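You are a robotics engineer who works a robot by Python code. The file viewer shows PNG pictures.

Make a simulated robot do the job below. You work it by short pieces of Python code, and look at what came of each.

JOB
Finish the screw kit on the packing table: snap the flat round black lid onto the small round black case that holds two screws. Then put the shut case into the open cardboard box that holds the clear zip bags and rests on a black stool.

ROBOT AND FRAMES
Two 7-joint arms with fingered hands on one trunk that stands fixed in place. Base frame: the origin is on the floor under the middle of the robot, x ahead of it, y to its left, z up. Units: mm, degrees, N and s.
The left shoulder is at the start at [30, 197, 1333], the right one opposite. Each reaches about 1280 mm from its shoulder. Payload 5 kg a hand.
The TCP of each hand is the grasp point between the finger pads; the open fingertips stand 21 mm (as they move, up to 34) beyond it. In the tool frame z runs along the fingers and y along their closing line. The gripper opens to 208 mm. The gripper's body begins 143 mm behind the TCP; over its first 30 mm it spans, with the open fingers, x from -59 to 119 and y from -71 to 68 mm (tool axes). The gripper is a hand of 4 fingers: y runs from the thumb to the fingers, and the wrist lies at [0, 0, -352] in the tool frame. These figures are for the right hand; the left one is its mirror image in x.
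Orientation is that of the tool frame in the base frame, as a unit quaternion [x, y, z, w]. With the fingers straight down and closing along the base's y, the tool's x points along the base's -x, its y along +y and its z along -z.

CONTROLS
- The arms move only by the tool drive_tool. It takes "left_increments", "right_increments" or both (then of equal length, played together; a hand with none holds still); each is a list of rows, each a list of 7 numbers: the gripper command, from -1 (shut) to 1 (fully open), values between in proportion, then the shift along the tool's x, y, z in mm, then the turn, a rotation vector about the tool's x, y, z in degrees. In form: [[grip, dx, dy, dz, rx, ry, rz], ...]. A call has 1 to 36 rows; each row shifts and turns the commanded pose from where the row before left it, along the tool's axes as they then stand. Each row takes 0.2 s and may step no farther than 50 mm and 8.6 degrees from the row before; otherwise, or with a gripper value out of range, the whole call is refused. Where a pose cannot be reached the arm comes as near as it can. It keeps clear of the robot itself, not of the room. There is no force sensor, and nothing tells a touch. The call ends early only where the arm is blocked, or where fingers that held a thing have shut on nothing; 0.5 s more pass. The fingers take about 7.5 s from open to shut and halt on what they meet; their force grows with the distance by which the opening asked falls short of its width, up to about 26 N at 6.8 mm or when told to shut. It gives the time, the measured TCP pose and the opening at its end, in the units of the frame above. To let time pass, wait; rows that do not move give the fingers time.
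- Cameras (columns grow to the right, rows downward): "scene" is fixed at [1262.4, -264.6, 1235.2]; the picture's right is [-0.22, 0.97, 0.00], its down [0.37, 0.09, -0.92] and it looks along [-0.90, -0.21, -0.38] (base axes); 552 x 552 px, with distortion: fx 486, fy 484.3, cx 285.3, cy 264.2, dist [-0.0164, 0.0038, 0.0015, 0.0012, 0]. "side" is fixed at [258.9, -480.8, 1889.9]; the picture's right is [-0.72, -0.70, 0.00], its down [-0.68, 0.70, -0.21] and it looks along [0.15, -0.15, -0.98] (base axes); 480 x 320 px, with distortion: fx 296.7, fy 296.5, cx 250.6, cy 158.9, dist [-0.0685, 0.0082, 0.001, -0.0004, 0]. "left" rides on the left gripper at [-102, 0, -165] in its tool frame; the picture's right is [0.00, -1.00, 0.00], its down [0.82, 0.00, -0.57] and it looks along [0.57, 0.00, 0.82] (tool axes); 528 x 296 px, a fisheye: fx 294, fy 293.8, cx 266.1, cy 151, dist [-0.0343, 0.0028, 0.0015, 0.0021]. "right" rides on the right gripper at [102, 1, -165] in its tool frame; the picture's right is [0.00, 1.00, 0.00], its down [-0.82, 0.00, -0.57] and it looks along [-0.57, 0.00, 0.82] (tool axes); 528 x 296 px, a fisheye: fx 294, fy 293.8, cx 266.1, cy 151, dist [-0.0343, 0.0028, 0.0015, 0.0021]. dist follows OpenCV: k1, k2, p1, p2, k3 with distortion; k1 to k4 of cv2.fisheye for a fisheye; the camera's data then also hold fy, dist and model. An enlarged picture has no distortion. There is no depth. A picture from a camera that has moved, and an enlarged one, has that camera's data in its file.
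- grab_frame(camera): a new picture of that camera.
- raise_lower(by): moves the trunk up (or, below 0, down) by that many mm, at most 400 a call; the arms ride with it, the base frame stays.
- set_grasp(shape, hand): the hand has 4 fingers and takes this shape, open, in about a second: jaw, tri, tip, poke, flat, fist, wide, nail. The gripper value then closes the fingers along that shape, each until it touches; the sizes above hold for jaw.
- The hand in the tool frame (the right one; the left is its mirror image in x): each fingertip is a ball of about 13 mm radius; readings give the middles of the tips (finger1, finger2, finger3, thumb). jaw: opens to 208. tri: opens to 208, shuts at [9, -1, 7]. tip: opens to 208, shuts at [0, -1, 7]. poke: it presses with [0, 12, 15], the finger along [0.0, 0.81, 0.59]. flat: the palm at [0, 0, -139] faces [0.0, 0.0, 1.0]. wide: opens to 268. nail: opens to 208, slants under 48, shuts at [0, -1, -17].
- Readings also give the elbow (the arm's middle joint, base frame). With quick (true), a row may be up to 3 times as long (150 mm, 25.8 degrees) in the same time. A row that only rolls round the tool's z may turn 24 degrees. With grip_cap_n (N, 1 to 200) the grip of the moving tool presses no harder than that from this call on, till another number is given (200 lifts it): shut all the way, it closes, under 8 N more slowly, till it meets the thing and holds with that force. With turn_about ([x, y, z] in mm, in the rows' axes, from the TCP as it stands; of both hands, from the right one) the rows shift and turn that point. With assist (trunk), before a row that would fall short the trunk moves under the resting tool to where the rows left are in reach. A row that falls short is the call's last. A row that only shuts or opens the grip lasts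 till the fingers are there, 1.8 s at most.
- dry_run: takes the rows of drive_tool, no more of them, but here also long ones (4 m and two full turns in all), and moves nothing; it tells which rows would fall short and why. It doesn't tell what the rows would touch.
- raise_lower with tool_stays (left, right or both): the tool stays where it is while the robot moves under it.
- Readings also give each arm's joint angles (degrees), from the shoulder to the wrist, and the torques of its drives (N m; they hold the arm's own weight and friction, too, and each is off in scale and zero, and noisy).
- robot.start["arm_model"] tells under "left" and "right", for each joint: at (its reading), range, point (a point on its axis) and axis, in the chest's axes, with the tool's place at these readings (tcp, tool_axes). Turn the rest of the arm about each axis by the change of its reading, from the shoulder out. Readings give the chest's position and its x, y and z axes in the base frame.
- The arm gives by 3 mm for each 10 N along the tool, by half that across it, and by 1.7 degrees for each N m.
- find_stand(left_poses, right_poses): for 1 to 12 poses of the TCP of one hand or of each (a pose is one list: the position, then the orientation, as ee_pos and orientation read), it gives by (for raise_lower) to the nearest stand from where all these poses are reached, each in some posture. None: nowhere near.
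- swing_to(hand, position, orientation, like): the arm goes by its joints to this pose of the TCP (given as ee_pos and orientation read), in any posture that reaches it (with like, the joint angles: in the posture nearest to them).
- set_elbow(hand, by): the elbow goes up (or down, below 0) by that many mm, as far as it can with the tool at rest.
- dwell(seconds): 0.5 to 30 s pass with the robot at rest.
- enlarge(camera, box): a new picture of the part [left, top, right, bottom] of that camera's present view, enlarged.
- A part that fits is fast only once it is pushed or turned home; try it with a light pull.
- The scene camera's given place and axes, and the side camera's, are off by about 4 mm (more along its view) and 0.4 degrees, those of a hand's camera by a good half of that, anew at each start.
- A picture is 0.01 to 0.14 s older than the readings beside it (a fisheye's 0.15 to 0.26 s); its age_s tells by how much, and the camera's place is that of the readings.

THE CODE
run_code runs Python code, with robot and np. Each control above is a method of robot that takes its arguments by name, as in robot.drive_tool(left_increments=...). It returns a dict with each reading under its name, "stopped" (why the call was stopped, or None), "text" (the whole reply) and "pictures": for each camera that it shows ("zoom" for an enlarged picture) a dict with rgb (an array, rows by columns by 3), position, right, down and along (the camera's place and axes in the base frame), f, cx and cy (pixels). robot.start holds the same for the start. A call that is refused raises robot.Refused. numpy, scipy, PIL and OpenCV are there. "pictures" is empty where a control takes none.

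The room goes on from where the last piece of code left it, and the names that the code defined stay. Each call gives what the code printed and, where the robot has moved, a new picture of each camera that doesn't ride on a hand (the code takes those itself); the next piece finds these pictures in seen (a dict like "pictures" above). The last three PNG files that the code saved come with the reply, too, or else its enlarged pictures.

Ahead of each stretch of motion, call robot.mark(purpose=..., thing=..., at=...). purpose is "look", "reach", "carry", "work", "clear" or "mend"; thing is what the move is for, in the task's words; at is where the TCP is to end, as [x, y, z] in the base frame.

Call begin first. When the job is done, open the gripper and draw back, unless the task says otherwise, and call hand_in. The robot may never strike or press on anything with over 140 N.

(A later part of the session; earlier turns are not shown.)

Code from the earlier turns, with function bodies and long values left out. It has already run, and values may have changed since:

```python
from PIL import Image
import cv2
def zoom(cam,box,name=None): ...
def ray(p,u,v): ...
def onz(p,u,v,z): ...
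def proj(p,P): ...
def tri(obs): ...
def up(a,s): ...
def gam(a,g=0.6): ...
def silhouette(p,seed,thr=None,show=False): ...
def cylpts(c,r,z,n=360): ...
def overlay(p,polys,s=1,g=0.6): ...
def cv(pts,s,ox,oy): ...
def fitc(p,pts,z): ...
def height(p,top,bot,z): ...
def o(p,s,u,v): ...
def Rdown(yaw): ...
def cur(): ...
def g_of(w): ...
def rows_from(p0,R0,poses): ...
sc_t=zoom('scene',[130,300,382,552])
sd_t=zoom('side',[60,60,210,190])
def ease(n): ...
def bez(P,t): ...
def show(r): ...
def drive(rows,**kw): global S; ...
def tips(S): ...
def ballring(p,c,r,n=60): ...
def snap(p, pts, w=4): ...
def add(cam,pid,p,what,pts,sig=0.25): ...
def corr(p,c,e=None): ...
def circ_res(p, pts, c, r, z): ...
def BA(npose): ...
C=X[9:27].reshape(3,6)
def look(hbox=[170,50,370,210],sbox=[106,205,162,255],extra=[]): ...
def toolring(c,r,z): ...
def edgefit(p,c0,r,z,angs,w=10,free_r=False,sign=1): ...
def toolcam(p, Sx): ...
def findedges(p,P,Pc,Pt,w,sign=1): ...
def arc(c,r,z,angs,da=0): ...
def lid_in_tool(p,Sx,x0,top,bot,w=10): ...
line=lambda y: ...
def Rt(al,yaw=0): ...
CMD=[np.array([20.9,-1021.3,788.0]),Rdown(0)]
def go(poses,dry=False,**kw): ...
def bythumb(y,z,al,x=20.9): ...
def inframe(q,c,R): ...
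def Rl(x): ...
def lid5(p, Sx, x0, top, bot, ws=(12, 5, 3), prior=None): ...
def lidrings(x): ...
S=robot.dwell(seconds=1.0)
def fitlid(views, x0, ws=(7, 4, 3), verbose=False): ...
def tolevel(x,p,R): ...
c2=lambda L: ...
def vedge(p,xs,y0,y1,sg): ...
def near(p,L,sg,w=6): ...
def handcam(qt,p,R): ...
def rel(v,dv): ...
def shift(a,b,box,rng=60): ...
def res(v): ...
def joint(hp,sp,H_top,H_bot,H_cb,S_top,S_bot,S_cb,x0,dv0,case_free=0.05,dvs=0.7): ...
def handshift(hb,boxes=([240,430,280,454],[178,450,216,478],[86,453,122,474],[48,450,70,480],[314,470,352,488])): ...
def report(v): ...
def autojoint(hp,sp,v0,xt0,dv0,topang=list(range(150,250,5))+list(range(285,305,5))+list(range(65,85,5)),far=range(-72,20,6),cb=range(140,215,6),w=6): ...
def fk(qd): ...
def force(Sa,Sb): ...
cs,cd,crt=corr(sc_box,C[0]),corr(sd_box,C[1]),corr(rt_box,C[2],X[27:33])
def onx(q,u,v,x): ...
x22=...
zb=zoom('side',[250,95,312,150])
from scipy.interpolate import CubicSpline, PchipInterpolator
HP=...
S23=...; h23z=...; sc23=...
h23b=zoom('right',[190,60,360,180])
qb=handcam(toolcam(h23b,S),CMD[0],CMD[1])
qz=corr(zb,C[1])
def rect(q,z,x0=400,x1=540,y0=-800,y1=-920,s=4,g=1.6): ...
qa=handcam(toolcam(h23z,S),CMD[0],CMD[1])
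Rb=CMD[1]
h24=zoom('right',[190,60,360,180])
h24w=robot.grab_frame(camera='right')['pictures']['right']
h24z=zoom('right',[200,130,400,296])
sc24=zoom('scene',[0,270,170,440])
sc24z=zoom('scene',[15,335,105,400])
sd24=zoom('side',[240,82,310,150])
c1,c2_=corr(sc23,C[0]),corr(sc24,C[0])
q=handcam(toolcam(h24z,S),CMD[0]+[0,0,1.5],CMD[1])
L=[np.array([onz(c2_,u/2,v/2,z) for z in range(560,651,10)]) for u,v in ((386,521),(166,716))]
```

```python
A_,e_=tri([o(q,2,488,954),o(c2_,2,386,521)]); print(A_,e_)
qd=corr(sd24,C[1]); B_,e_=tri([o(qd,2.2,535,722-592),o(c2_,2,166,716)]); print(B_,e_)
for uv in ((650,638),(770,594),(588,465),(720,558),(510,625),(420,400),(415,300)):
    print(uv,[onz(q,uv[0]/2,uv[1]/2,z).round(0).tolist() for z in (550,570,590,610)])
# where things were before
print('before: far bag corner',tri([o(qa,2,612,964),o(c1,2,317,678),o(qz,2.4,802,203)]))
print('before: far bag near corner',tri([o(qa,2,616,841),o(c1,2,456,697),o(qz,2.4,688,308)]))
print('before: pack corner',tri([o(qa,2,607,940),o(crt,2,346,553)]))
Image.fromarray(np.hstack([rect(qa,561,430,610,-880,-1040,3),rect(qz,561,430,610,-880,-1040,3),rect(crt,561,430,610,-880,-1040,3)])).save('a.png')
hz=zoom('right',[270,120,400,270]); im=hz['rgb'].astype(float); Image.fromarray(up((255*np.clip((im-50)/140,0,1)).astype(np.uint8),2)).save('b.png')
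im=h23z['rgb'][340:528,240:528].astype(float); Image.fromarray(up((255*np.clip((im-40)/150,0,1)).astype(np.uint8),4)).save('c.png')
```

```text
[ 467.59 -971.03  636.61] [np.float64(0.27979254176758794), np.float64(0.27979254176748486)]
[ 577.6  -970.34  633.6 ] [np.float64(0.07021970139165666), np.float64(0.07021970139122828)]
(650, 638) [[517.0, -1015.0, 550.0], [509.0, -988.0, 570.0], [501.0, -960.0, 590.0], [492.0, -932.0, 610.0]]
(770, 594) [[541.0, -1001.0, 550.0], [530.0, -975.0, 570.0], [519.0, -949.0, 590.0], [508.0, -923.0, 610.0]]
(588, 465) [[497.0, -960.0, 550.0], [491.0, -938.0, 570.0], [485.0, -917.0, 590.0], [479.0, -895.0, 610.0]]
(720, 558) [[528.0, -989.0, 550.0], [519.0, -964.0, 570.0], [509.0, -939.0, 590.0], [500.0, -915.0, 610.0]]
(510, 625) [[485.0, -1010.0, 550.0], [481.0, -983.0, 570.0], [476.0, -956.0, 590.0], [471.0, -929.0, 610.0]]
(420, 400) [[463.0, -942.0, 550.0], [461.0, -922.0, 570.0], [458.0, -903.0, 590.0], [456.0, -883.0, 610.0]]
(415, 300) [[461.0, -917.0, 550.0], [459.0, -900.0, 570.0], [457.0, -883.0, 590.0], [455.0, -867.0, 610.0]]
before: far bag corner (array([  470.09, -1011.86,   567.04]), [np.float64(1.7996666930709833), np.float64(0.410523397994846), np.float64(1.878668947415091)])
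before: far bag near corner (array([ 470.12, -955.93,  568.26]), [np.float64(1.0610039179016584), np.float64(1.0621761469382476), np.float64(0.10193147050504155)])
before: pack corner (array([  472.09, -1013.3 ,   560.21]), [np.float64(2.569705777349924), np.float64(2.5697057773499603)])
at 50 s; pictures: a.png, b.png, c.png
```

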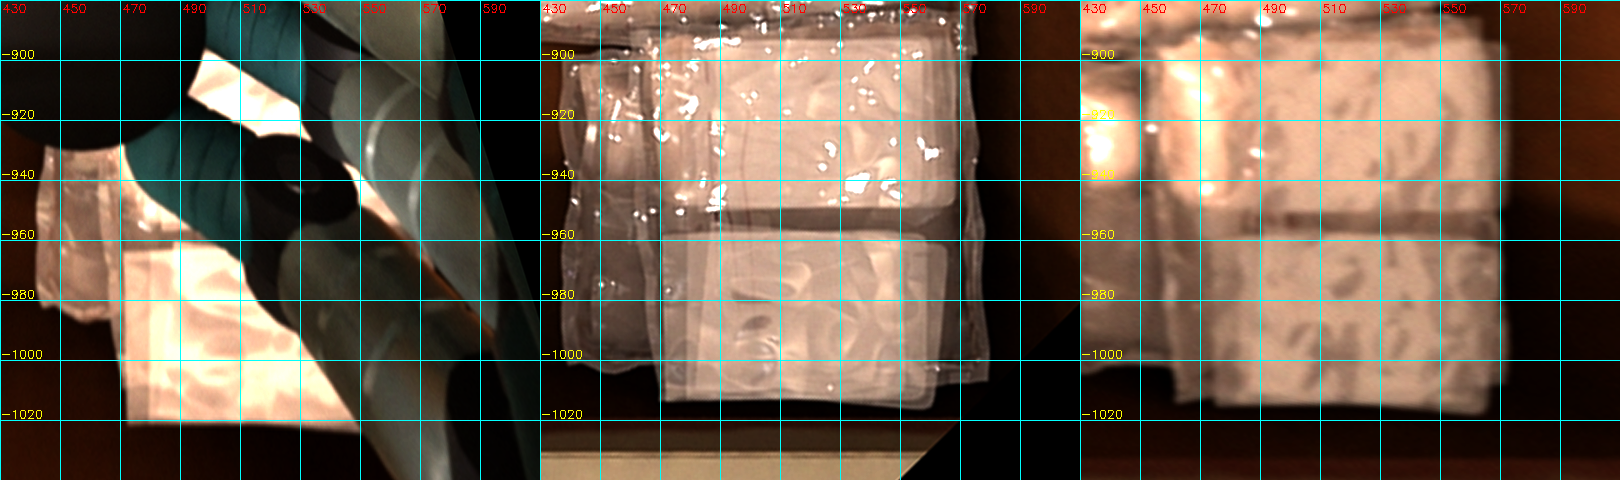

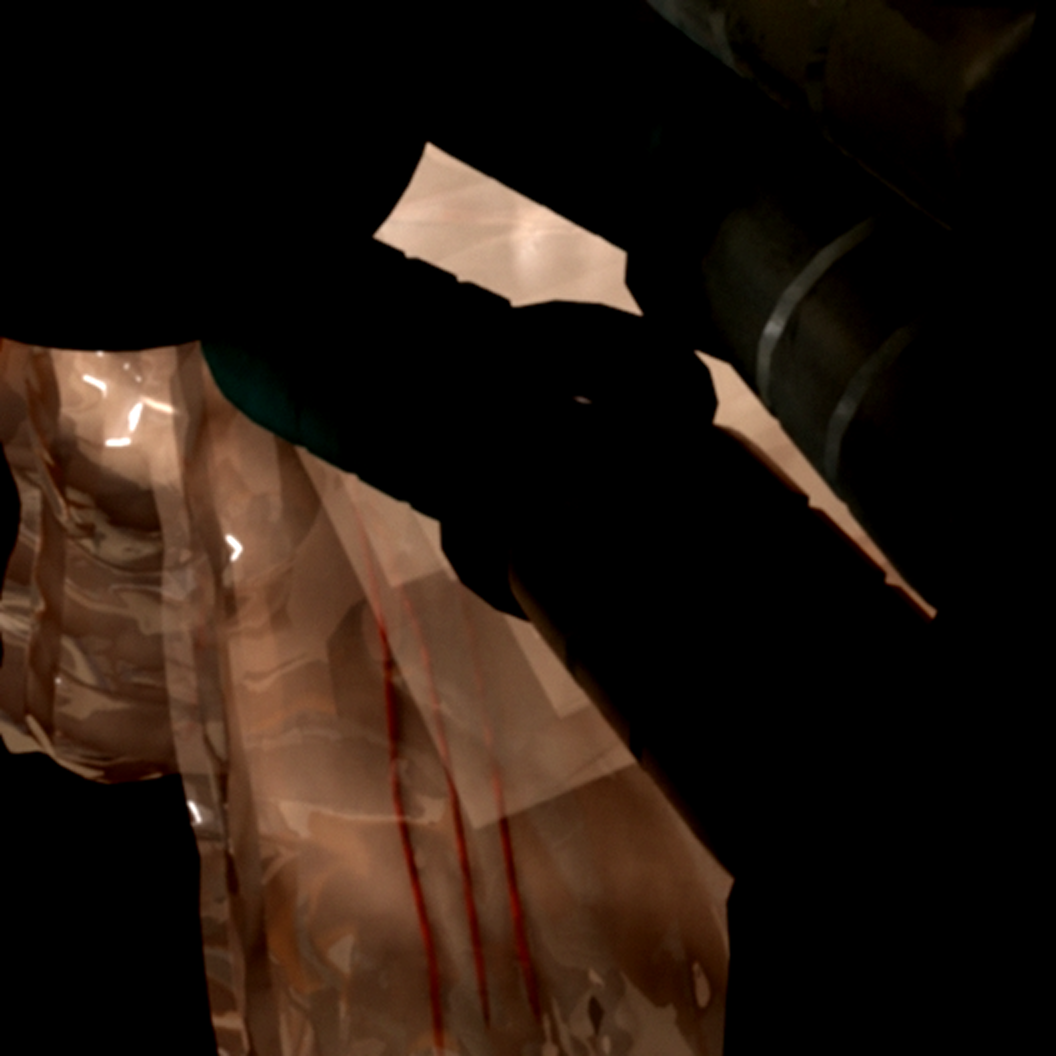

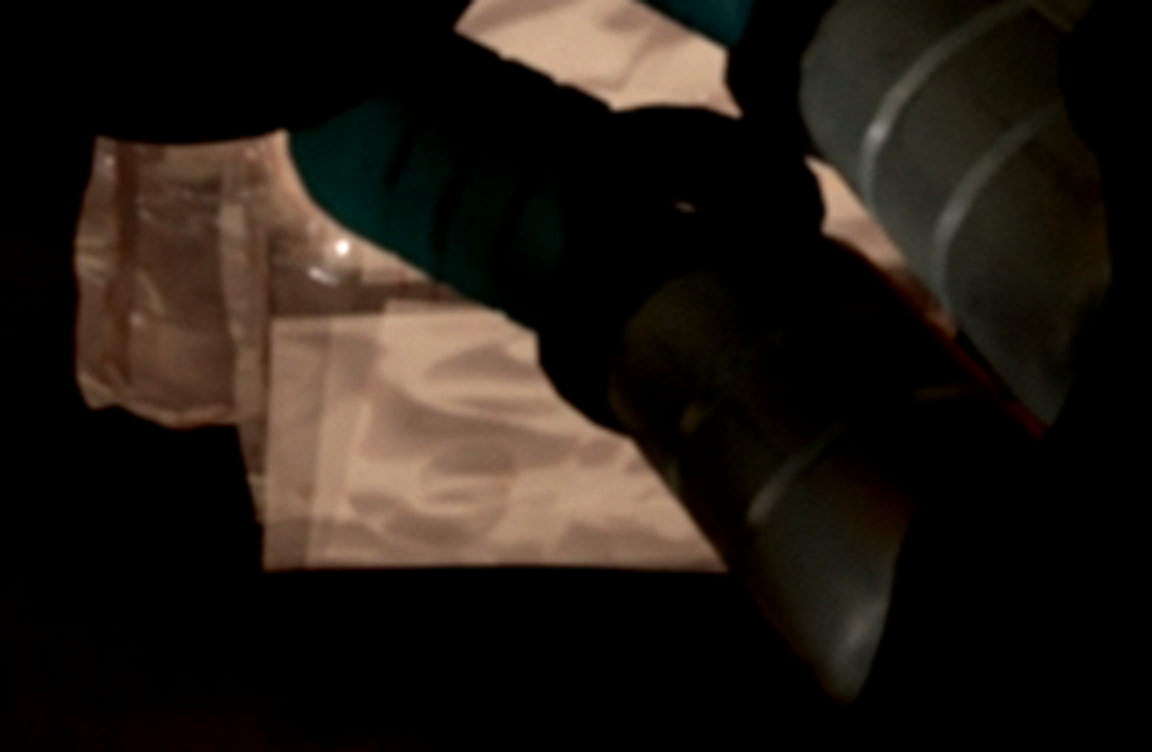

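```python
b11=CMD[0].copy(); G74=g_of(74)
robot.mark(purpose='clear',thing='shut case',at=[439,-865.5,569])
poses=[(b11+[-7*i/7,0,min(2,i)],Rb,G74) for i in range(1,8)]
r=go(poses)
print('force on hand',force([S23],S))
h25=zoom('right',[180,90,400,296]); sc25=zoom('scene',[0,270,170,440])
Image.fromarray(gam(up(h25['rgb'],2),0.7)).save('a.png');Image.fromarray(gam(up(sc25['rgb'],2),.5)).save('b.png')
```

```text
stopped None
clock 52.0
right_ee_pos [442.0, -865.4, 568.0]
right_orientation [0.705, 0.709, 0.008, 0.01]
right_width 74.8
right_fingertips [[37.5, 49.8, 8.0], [0.3, 50.0, 9.1], [-37.2, 51.5, 8.7], [0.2, -53.2, 4.6]]
right_joint angles [61.5, 77.1, -2.4, 48.3, -9.5, 36.1, -55.4]
right_joint torques [-7.75, -55.02, -0.03, -10.25, -0.58, -0.44, 0.54]
chest position [4.3, -5.1, 1331.4]
cmd [ 439.  -865.5  569. ]
force on hand [0.96 1.76 1.91]
at 52 s; pictures: scene, side, a.png, b.png
```

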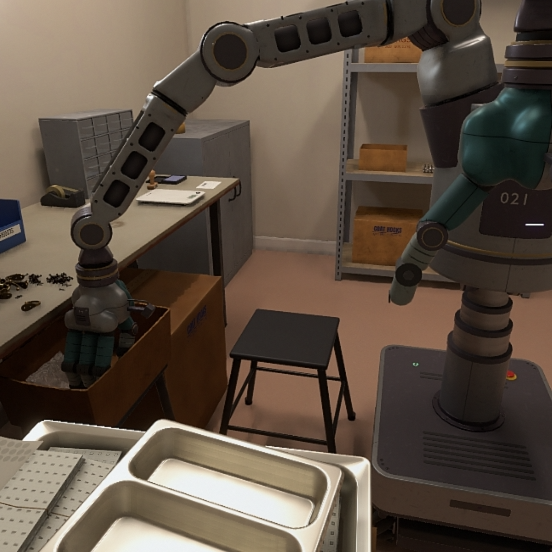

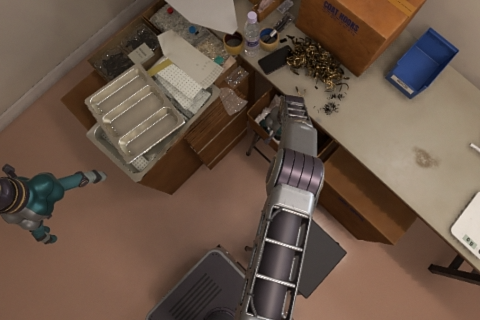

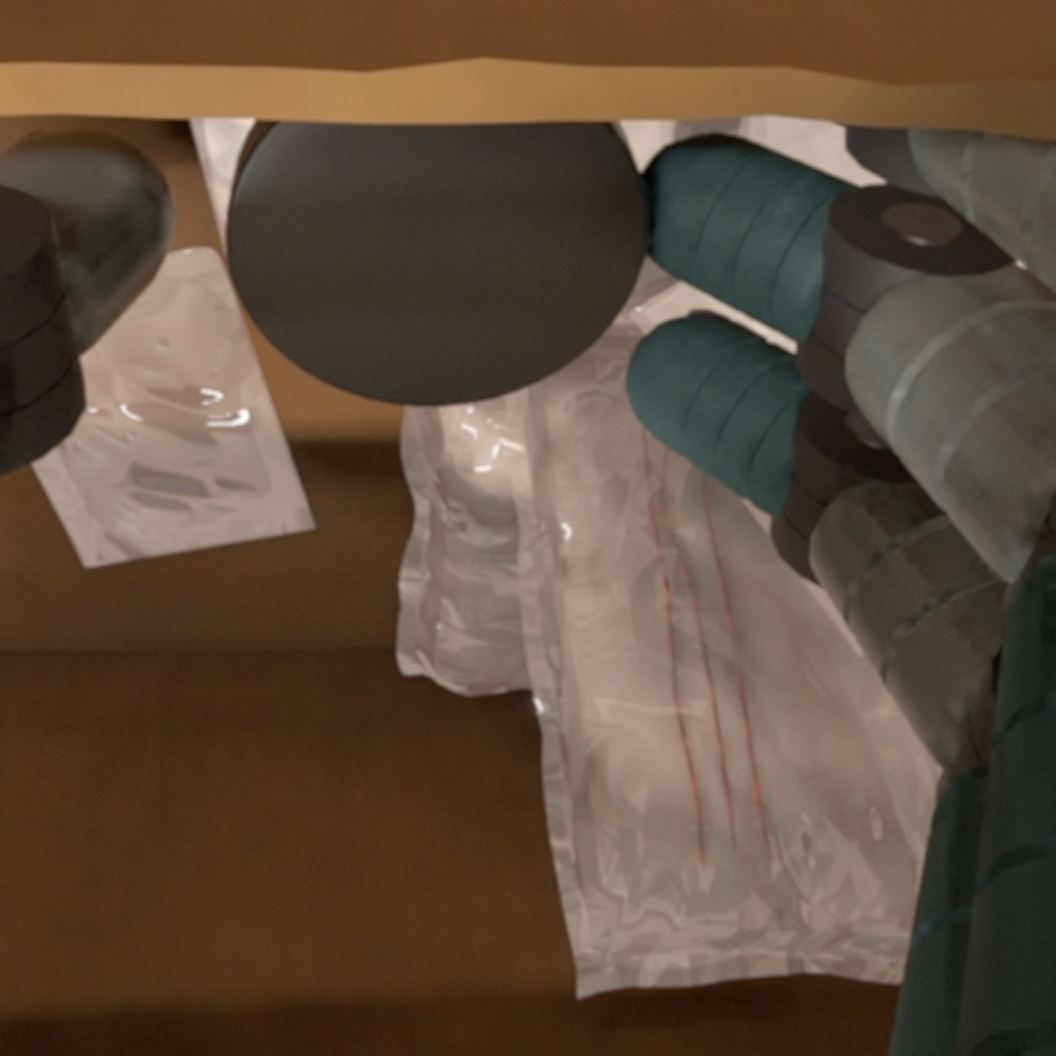

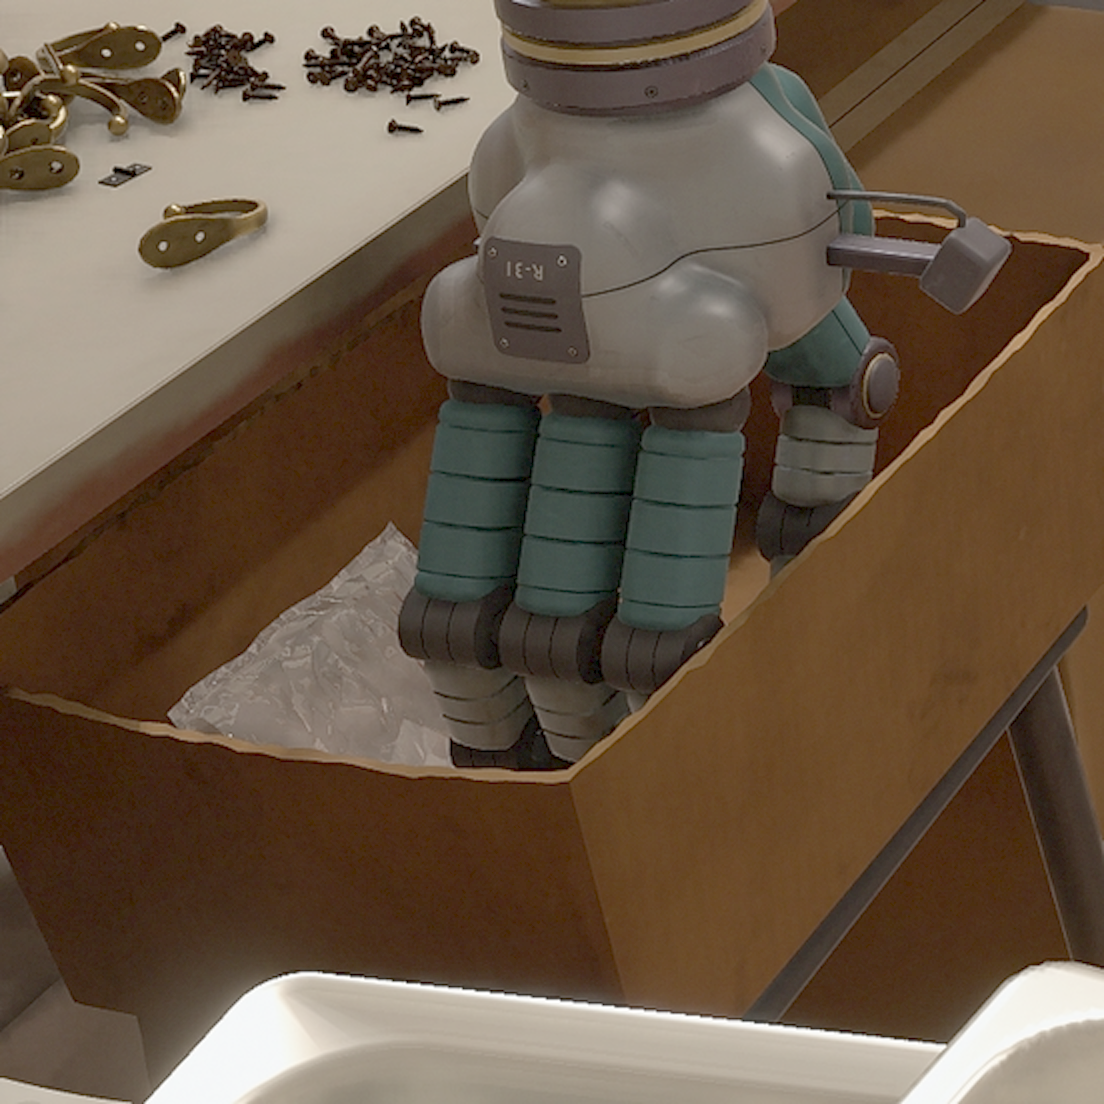

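```python
b12=CMD[0].copy()
robot.mark(purpose='clear',thing='shut case',at=[441,-867,630])
D=[(1,0,2),(2,0,5),(2,0,8),(2,0,11),(2,-.5,14),(2,-1,17),(2,-1.5,21),(2,-1.5,26),(2,-1.5,33),(2,-1.5,43),(2,-1.5,54),(2,-1.5,61)]
r=go([(b12+np.array(d),Rb,G74) for d in D])
S26=S
print('force on hand',force([S23],S))
h26=zoom('right',[180,20,420,240]); sc26=zoom('scene',[0,270,170,440]); sd26=zoom('side',[250,95,312,150])
Image.fromarray(gam(up(h26['rgb'],2),0.8)).save('a.png');Image.fromarray(gam(up(sc26['rgb'],2),.5)).save('b.png');Image.fromarray(gam(up(sd26['rgb'],2.4),.6)).save('c.png')
```

```text
stopped None
clock 55.2
right_ee_pos [441.6, -866.5, 629.3]
right_orientation [0.707, 0.707, 0.007, 0.01]
right_width 74.5
right_fingertips [[37.5, 49.8, 8.0], [0.3, 50.0, 9.1], [-36.5, 48.6, 8.1], [0.2, -53.2, 4.6]]
right_joint angles [60.4, 69.3, -3.0, 57.1, -9.6, 35.3, -54.3]
right_joint torques [-10.1, -54.82, 1.05, -9.54, -0.15, -0.1, 0.46]
chest position [4.3, -5.2, 1331.4]
cmd [ 441. -867.  630.]
force on hand [-0.12 -0.32  0.58]
at 55 s; pictures: scene, side, a.png, b.png, c.png
```

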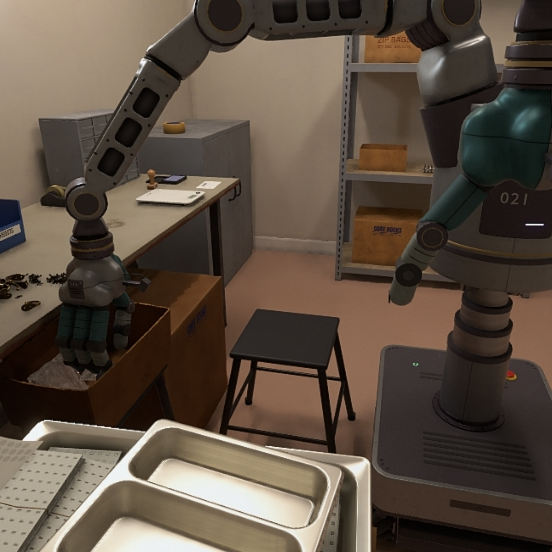

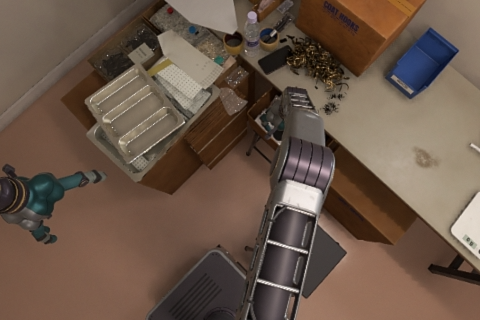

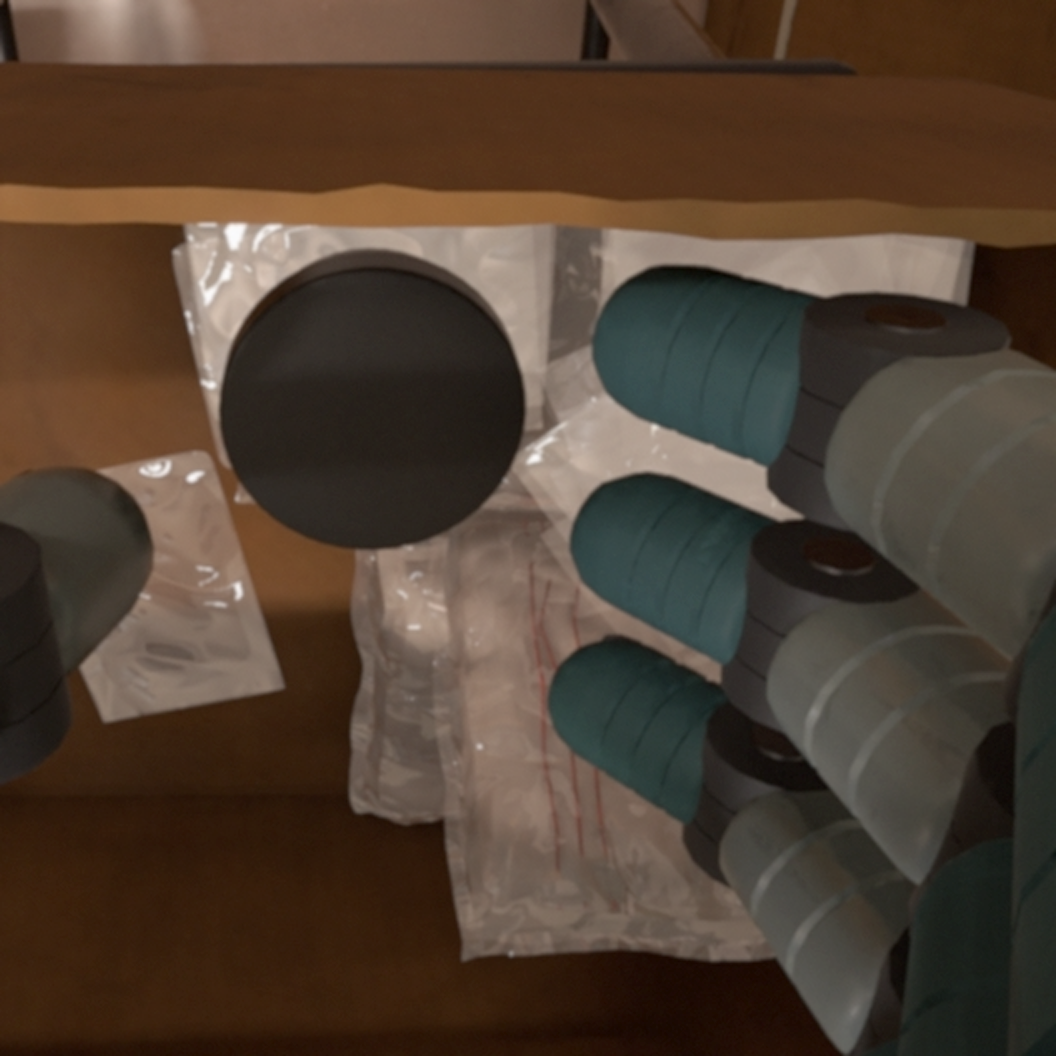

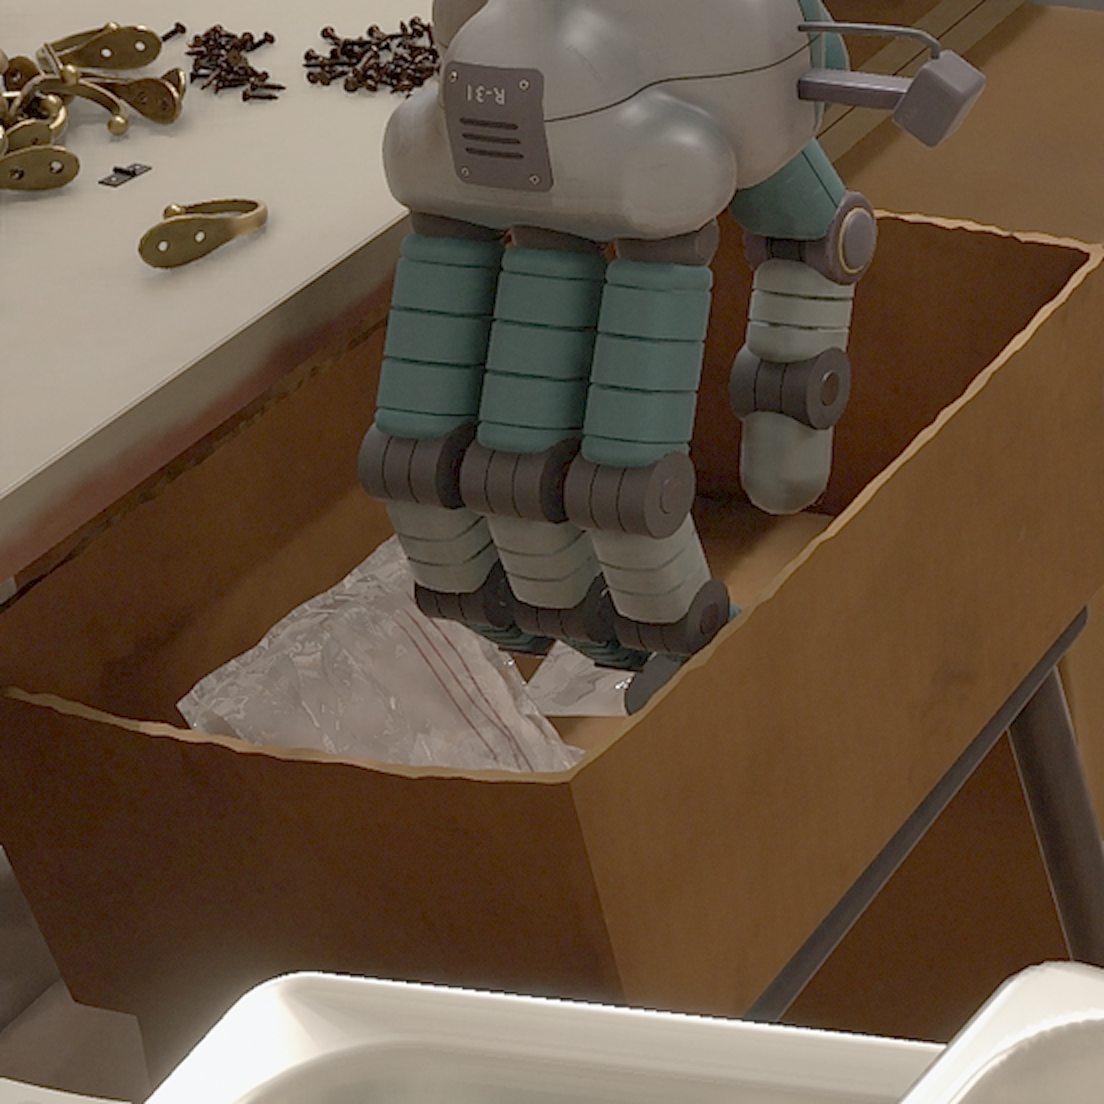

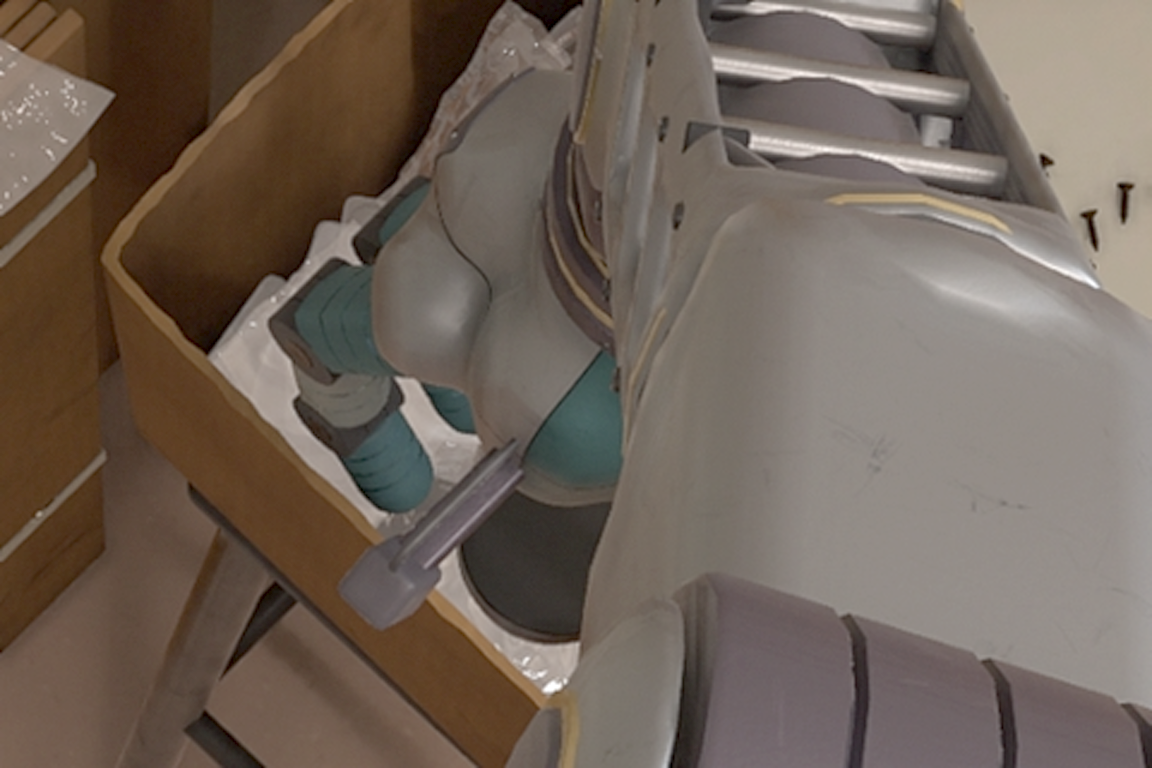

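```python
print('stack foot',onz(cd,np.array([232,0])/2.5,np.array([440,665])/2.5,0))
print('stack foot by hand cam',onz(crt,np.array([880,1050])/2,np.array([245,245])/2,0))
print('tray corner',tri([o(corr(sc_t,C[0]),1.5,782,520),o(corr(sd_t,C[1]),2,500,600)]))
q26=handcam(toolcam(h26,S),CMD[0],CMD[1])
for uv in ((520,470),(548,368),(590,345),(600,400),(540,538),(580,600),(447,512),(965,300),(972,243),(550,226),(603,230),(173,247),(237,502),(207,451),(284,688)):
    print(uv,onz(q26,uv[0]/2,uv[1]/2,546).round(0))
print(tri([o(q26,2,461,962),o(corr(sc26,C[0]),2,400,520)]),tri([o(corr(sd26,C[1]),2.4,510,2),o(corr(sc26,C[0]),2,177,706)]))
hz=zoom('right',[262,50,420,190]); im=hz['rgb'].astype(float); Image.fromarray(up((255*np.clip((im-30)/170,0,1)).astype(np.uint8),2)).save('a.png')
xl_,e_=lid5(zoom('right',[210,40,330,160]),S,[0,7,60,1.3,0],list(range(90,280,5)),range(-25,26,5),ws=(20,10,4,3)); print(xl_,e_,CMD[0]+CMD[1].apply(xl_[:3]))
g=robot.grab_frame(camera='left')['pictures']['left']; u,v=proj(g,[520,-930,580]); print(u,v)
lz=zoom('left',[int(u-30),int(v-30),min(528,int(u+30)),int(v+30)]); Image.fromarray(gam(up(lz['rgb'],1.5),.5)).save('b.png')
print(robot.dry_run(right_increments=rows_from(CMD[0],CMD[1],[([441,-867,700],Rb,0),([480,-800,710],Rt(0,-50),0),([525,-785,700],Rt(0,0),1),([525,-785,590],Rt(0,0),1),([525,-850,585],Rt(0,0),1),([560,-850,585],Rt(0,0),1)]))['text'])
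```

```text
stack foot [[ 676.17 -874.27    0.  ]
 [ 677.87 -603.5     0.  ]]
stack foot by hand cam [[ 679.57 -788.48    0.  ]
 [ 680.11 -655.78    0.  ]]
tray corner (array([ 703.06, -271.23,  700.4 ]), [np.float64(0.04987387937028826), np.float64(0.049873879370286915)])
(520, 470) [ 483. -890.  546.]
(548, 368) [ 487. -864.  546.]
(590, 345) [ 497. -858.  546.]
(600, 400) [ 501. -872.  546.]
(540, 538) [ 490. -910.  546.]
(580, 600) [ 503. -929.  546.]
(447, 512) [ 465. -902.  546.]
(965, 300) [ 582. -848.  546.]
(972, 243) [ 579. -835.  546.]
(550, 226) [ 485. -831.  546.]
(603, 230) [ 496. -832.  546.]
(173, 247) [ 402. -835.  546.]
(237, 502) [ 412. -898.  546.]
(207, 451) [ 406. -884.  546.]
(284, 688) [ 422. -958.  546.]
(array([ 463.84, -968.18,  634.76]), [np.float64(0.6885880205935477), np.float64(0.6885880205938195)]) (array([ 573.3 , -969.35,  634.49]), [np.float64(0.27542657150737787), np.float64(0.27542657150724276)])
[-1.69  2.98 61.2   1.8   6.98] 0.06374981550100701 [ 445.37 -868.69  568.89]
526.5365345919262 123.29962511419807
right hand would fall short: row 6 (row 6: the arm is stretched; short by 6.0 mm and 0.0 degrees; the last pose is in reach with the trunk moved by -50.0 mm; with assist the robot looks for a place from which the rows are in reach)
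right fingertips at the last pose, as now bent (base frame): [[524.0, -800.0, 576.0], [561.0, -800.0, 575.0], [598.0, -801.0, 576.0], [561.0, -903.0, 578.0]]
at 55 s; pictures: scene, side, a.png, b.png
```

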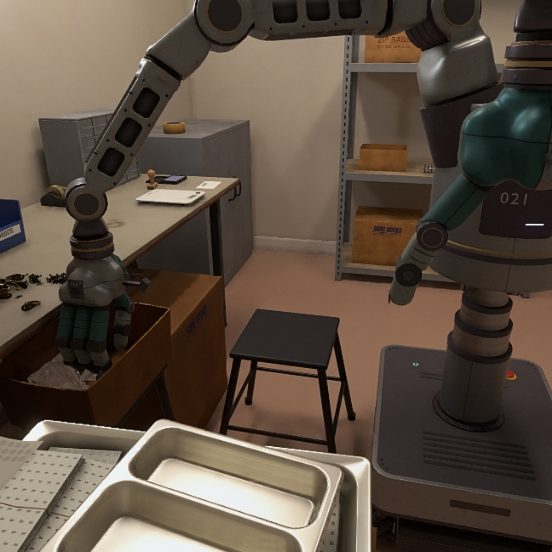

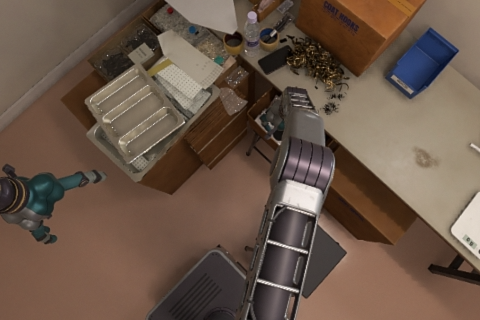

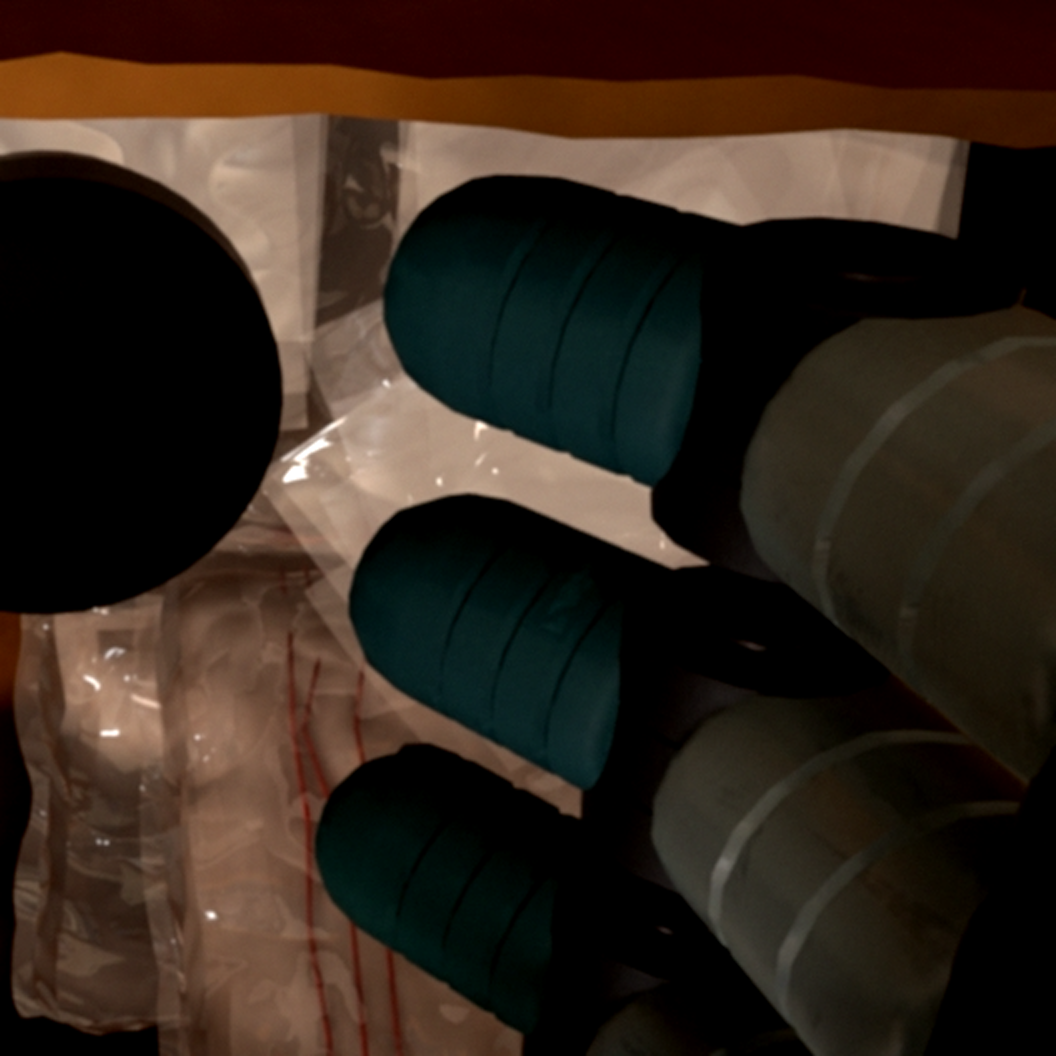

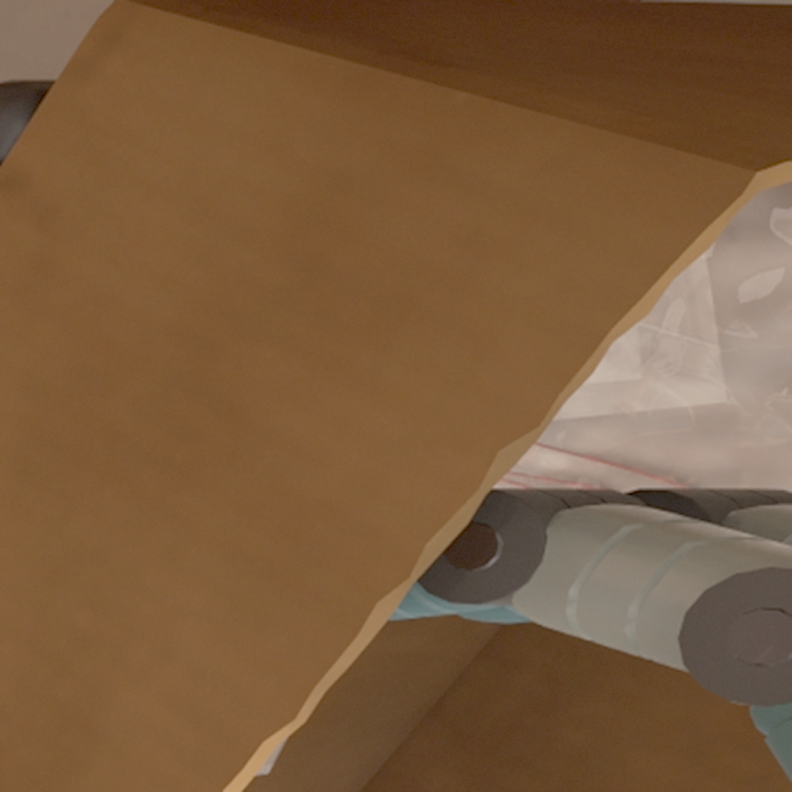

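```python
b13=CMD[0].copy()
W=np.array([list(b13)+[-90],[441,-866,670,-90],[446,-850,700,-82],[465,-810,708,-45],[495,-775,700,0]],float)
tt=np.array([0,.14,.3,.63,1]); sp=PchipInterpolator(tt,W); n=20
poses=[(w[:3],Rt(-1.3*(1-t),w[3]),G74 if t<0.15 else 1) for t in np.arange(1,n+1)/n for w in [sp(t)]]
rw=np.array(rows_from(CMD[0],CMD[1],poses)); print(np.linalg.norm(rw[:,1:4],axis=1).max(),np.linalg.norm(rw[:,4:],axis=1).max())
for i,(p,R,_) in enumerate(poses):
    op=min(67,max(0,i-1)*2.8); Q=p+R.apply(np.vstack([HP,[[x,-68-op,6] for x in (-15,15)],[[x,-104-op*.4,-71] for x in (-19,19)]]))
    print(p.round(0),round(np.hypot(np.maximum(Q[:,1]+951,0),np.maximum(np.maximum(Q[:,2]-751,720-Q[:,2]),0)).min()),round(Q[:,2].min()),end=' | ')
robot.mark(purpose='mend',thing='clear zip bags',at=[495,-775,700])
r=go(poses)
if r:
    S27=S
    h27w=robot.grab_frame(camera='right')['pictures']['right']; q=handcam(toolcam(h27w,S),CMD[0],CMD[1]); uv=proj(q,[[400,-800,545],[600,-800,545],[400,-1000,600],[600,-1000,640]]); print(uv)
    bx=[int(uv[:,0].min()),max(0,int(uv[:,1].min())),int(uv[:,0].max()),min(296,int(uv[:,1].max()))]
    h27=zoom('right',bx); sd27=zoom('side',[250,95,312,150]); sc27=zoom('scene',[15,335,115,405])
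    Image.fromarray(gam(up(h27['rgb'],2),0.9)).save('a.png');Image.fromarray(gam(up(sc27['rgb'],2),.6)).save('b.png');Image.fromarray(gam(up(sd27['rgb'],2.4),.6)).save('c.png')
```

```text
15.902096330929753 6.364793613111581
[ 441. -867.  646.] 31 620 | [ 441. -866.  660.] 32 634 | [ 441. -866.  672.] 32 646 | [ 442. -862.  684.] 39 658 | [ 444. -856.  694.] 49 669 | [ 446. -850.  700.] 59 674 | [ 448. -844.  702.] 68 676 | [ 451. -838.  704.] 66 678 | [ 453. -832.  706.] 63 680 | [ 456. -825.  707.] 60 681 | [ 460. -819.  708.] 57 682 | [ 463. -813.  708.] 54 682 | [ 466. -808.  708.] 52 682 | [ 470. -803.  708.] 50 682 | [ 474. -798.  707.] 49 681 | [ 478. -793.  706.] 49 680 | [ 482. -788.  705.] 49 679 | [ 486. -783.  704.] 50 678 | [ 490. -779.  702.] 52 676 | [ 495. -775.  700.] 56 674 | stopped None
clock 59.5
right_ee_pos [496.2, -773.6, 698.7]
right_orientation [-0.001, 1.0, 0.002, -0.002]
right_width 206.7
right_fingertips [[36.5, 116.7, 9.1], [0.4, 116.5, 8.2], [-36.0, 116.9, 8.7], [-0.2, -120.0, 6.8]]
right_joint angles [60.0, 60.0, 10.9, 73.4, -37.1, 35.6, -117.6]
right_joint torques [-9.46, -52.92, 6.61, -7.1, -0.24, 0.13, 0.52]
chest position [4.6, -5.1, 1331.4]
cmd [ 495. -775.  700.]
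[[242.44 -21.29]
 [247.15 140.27]
 [ 52.81  11.8 ]
 [ 80.5  184.2 ]]
at 60 s; pictures: scene, side, a.png, b.png, c.png
```

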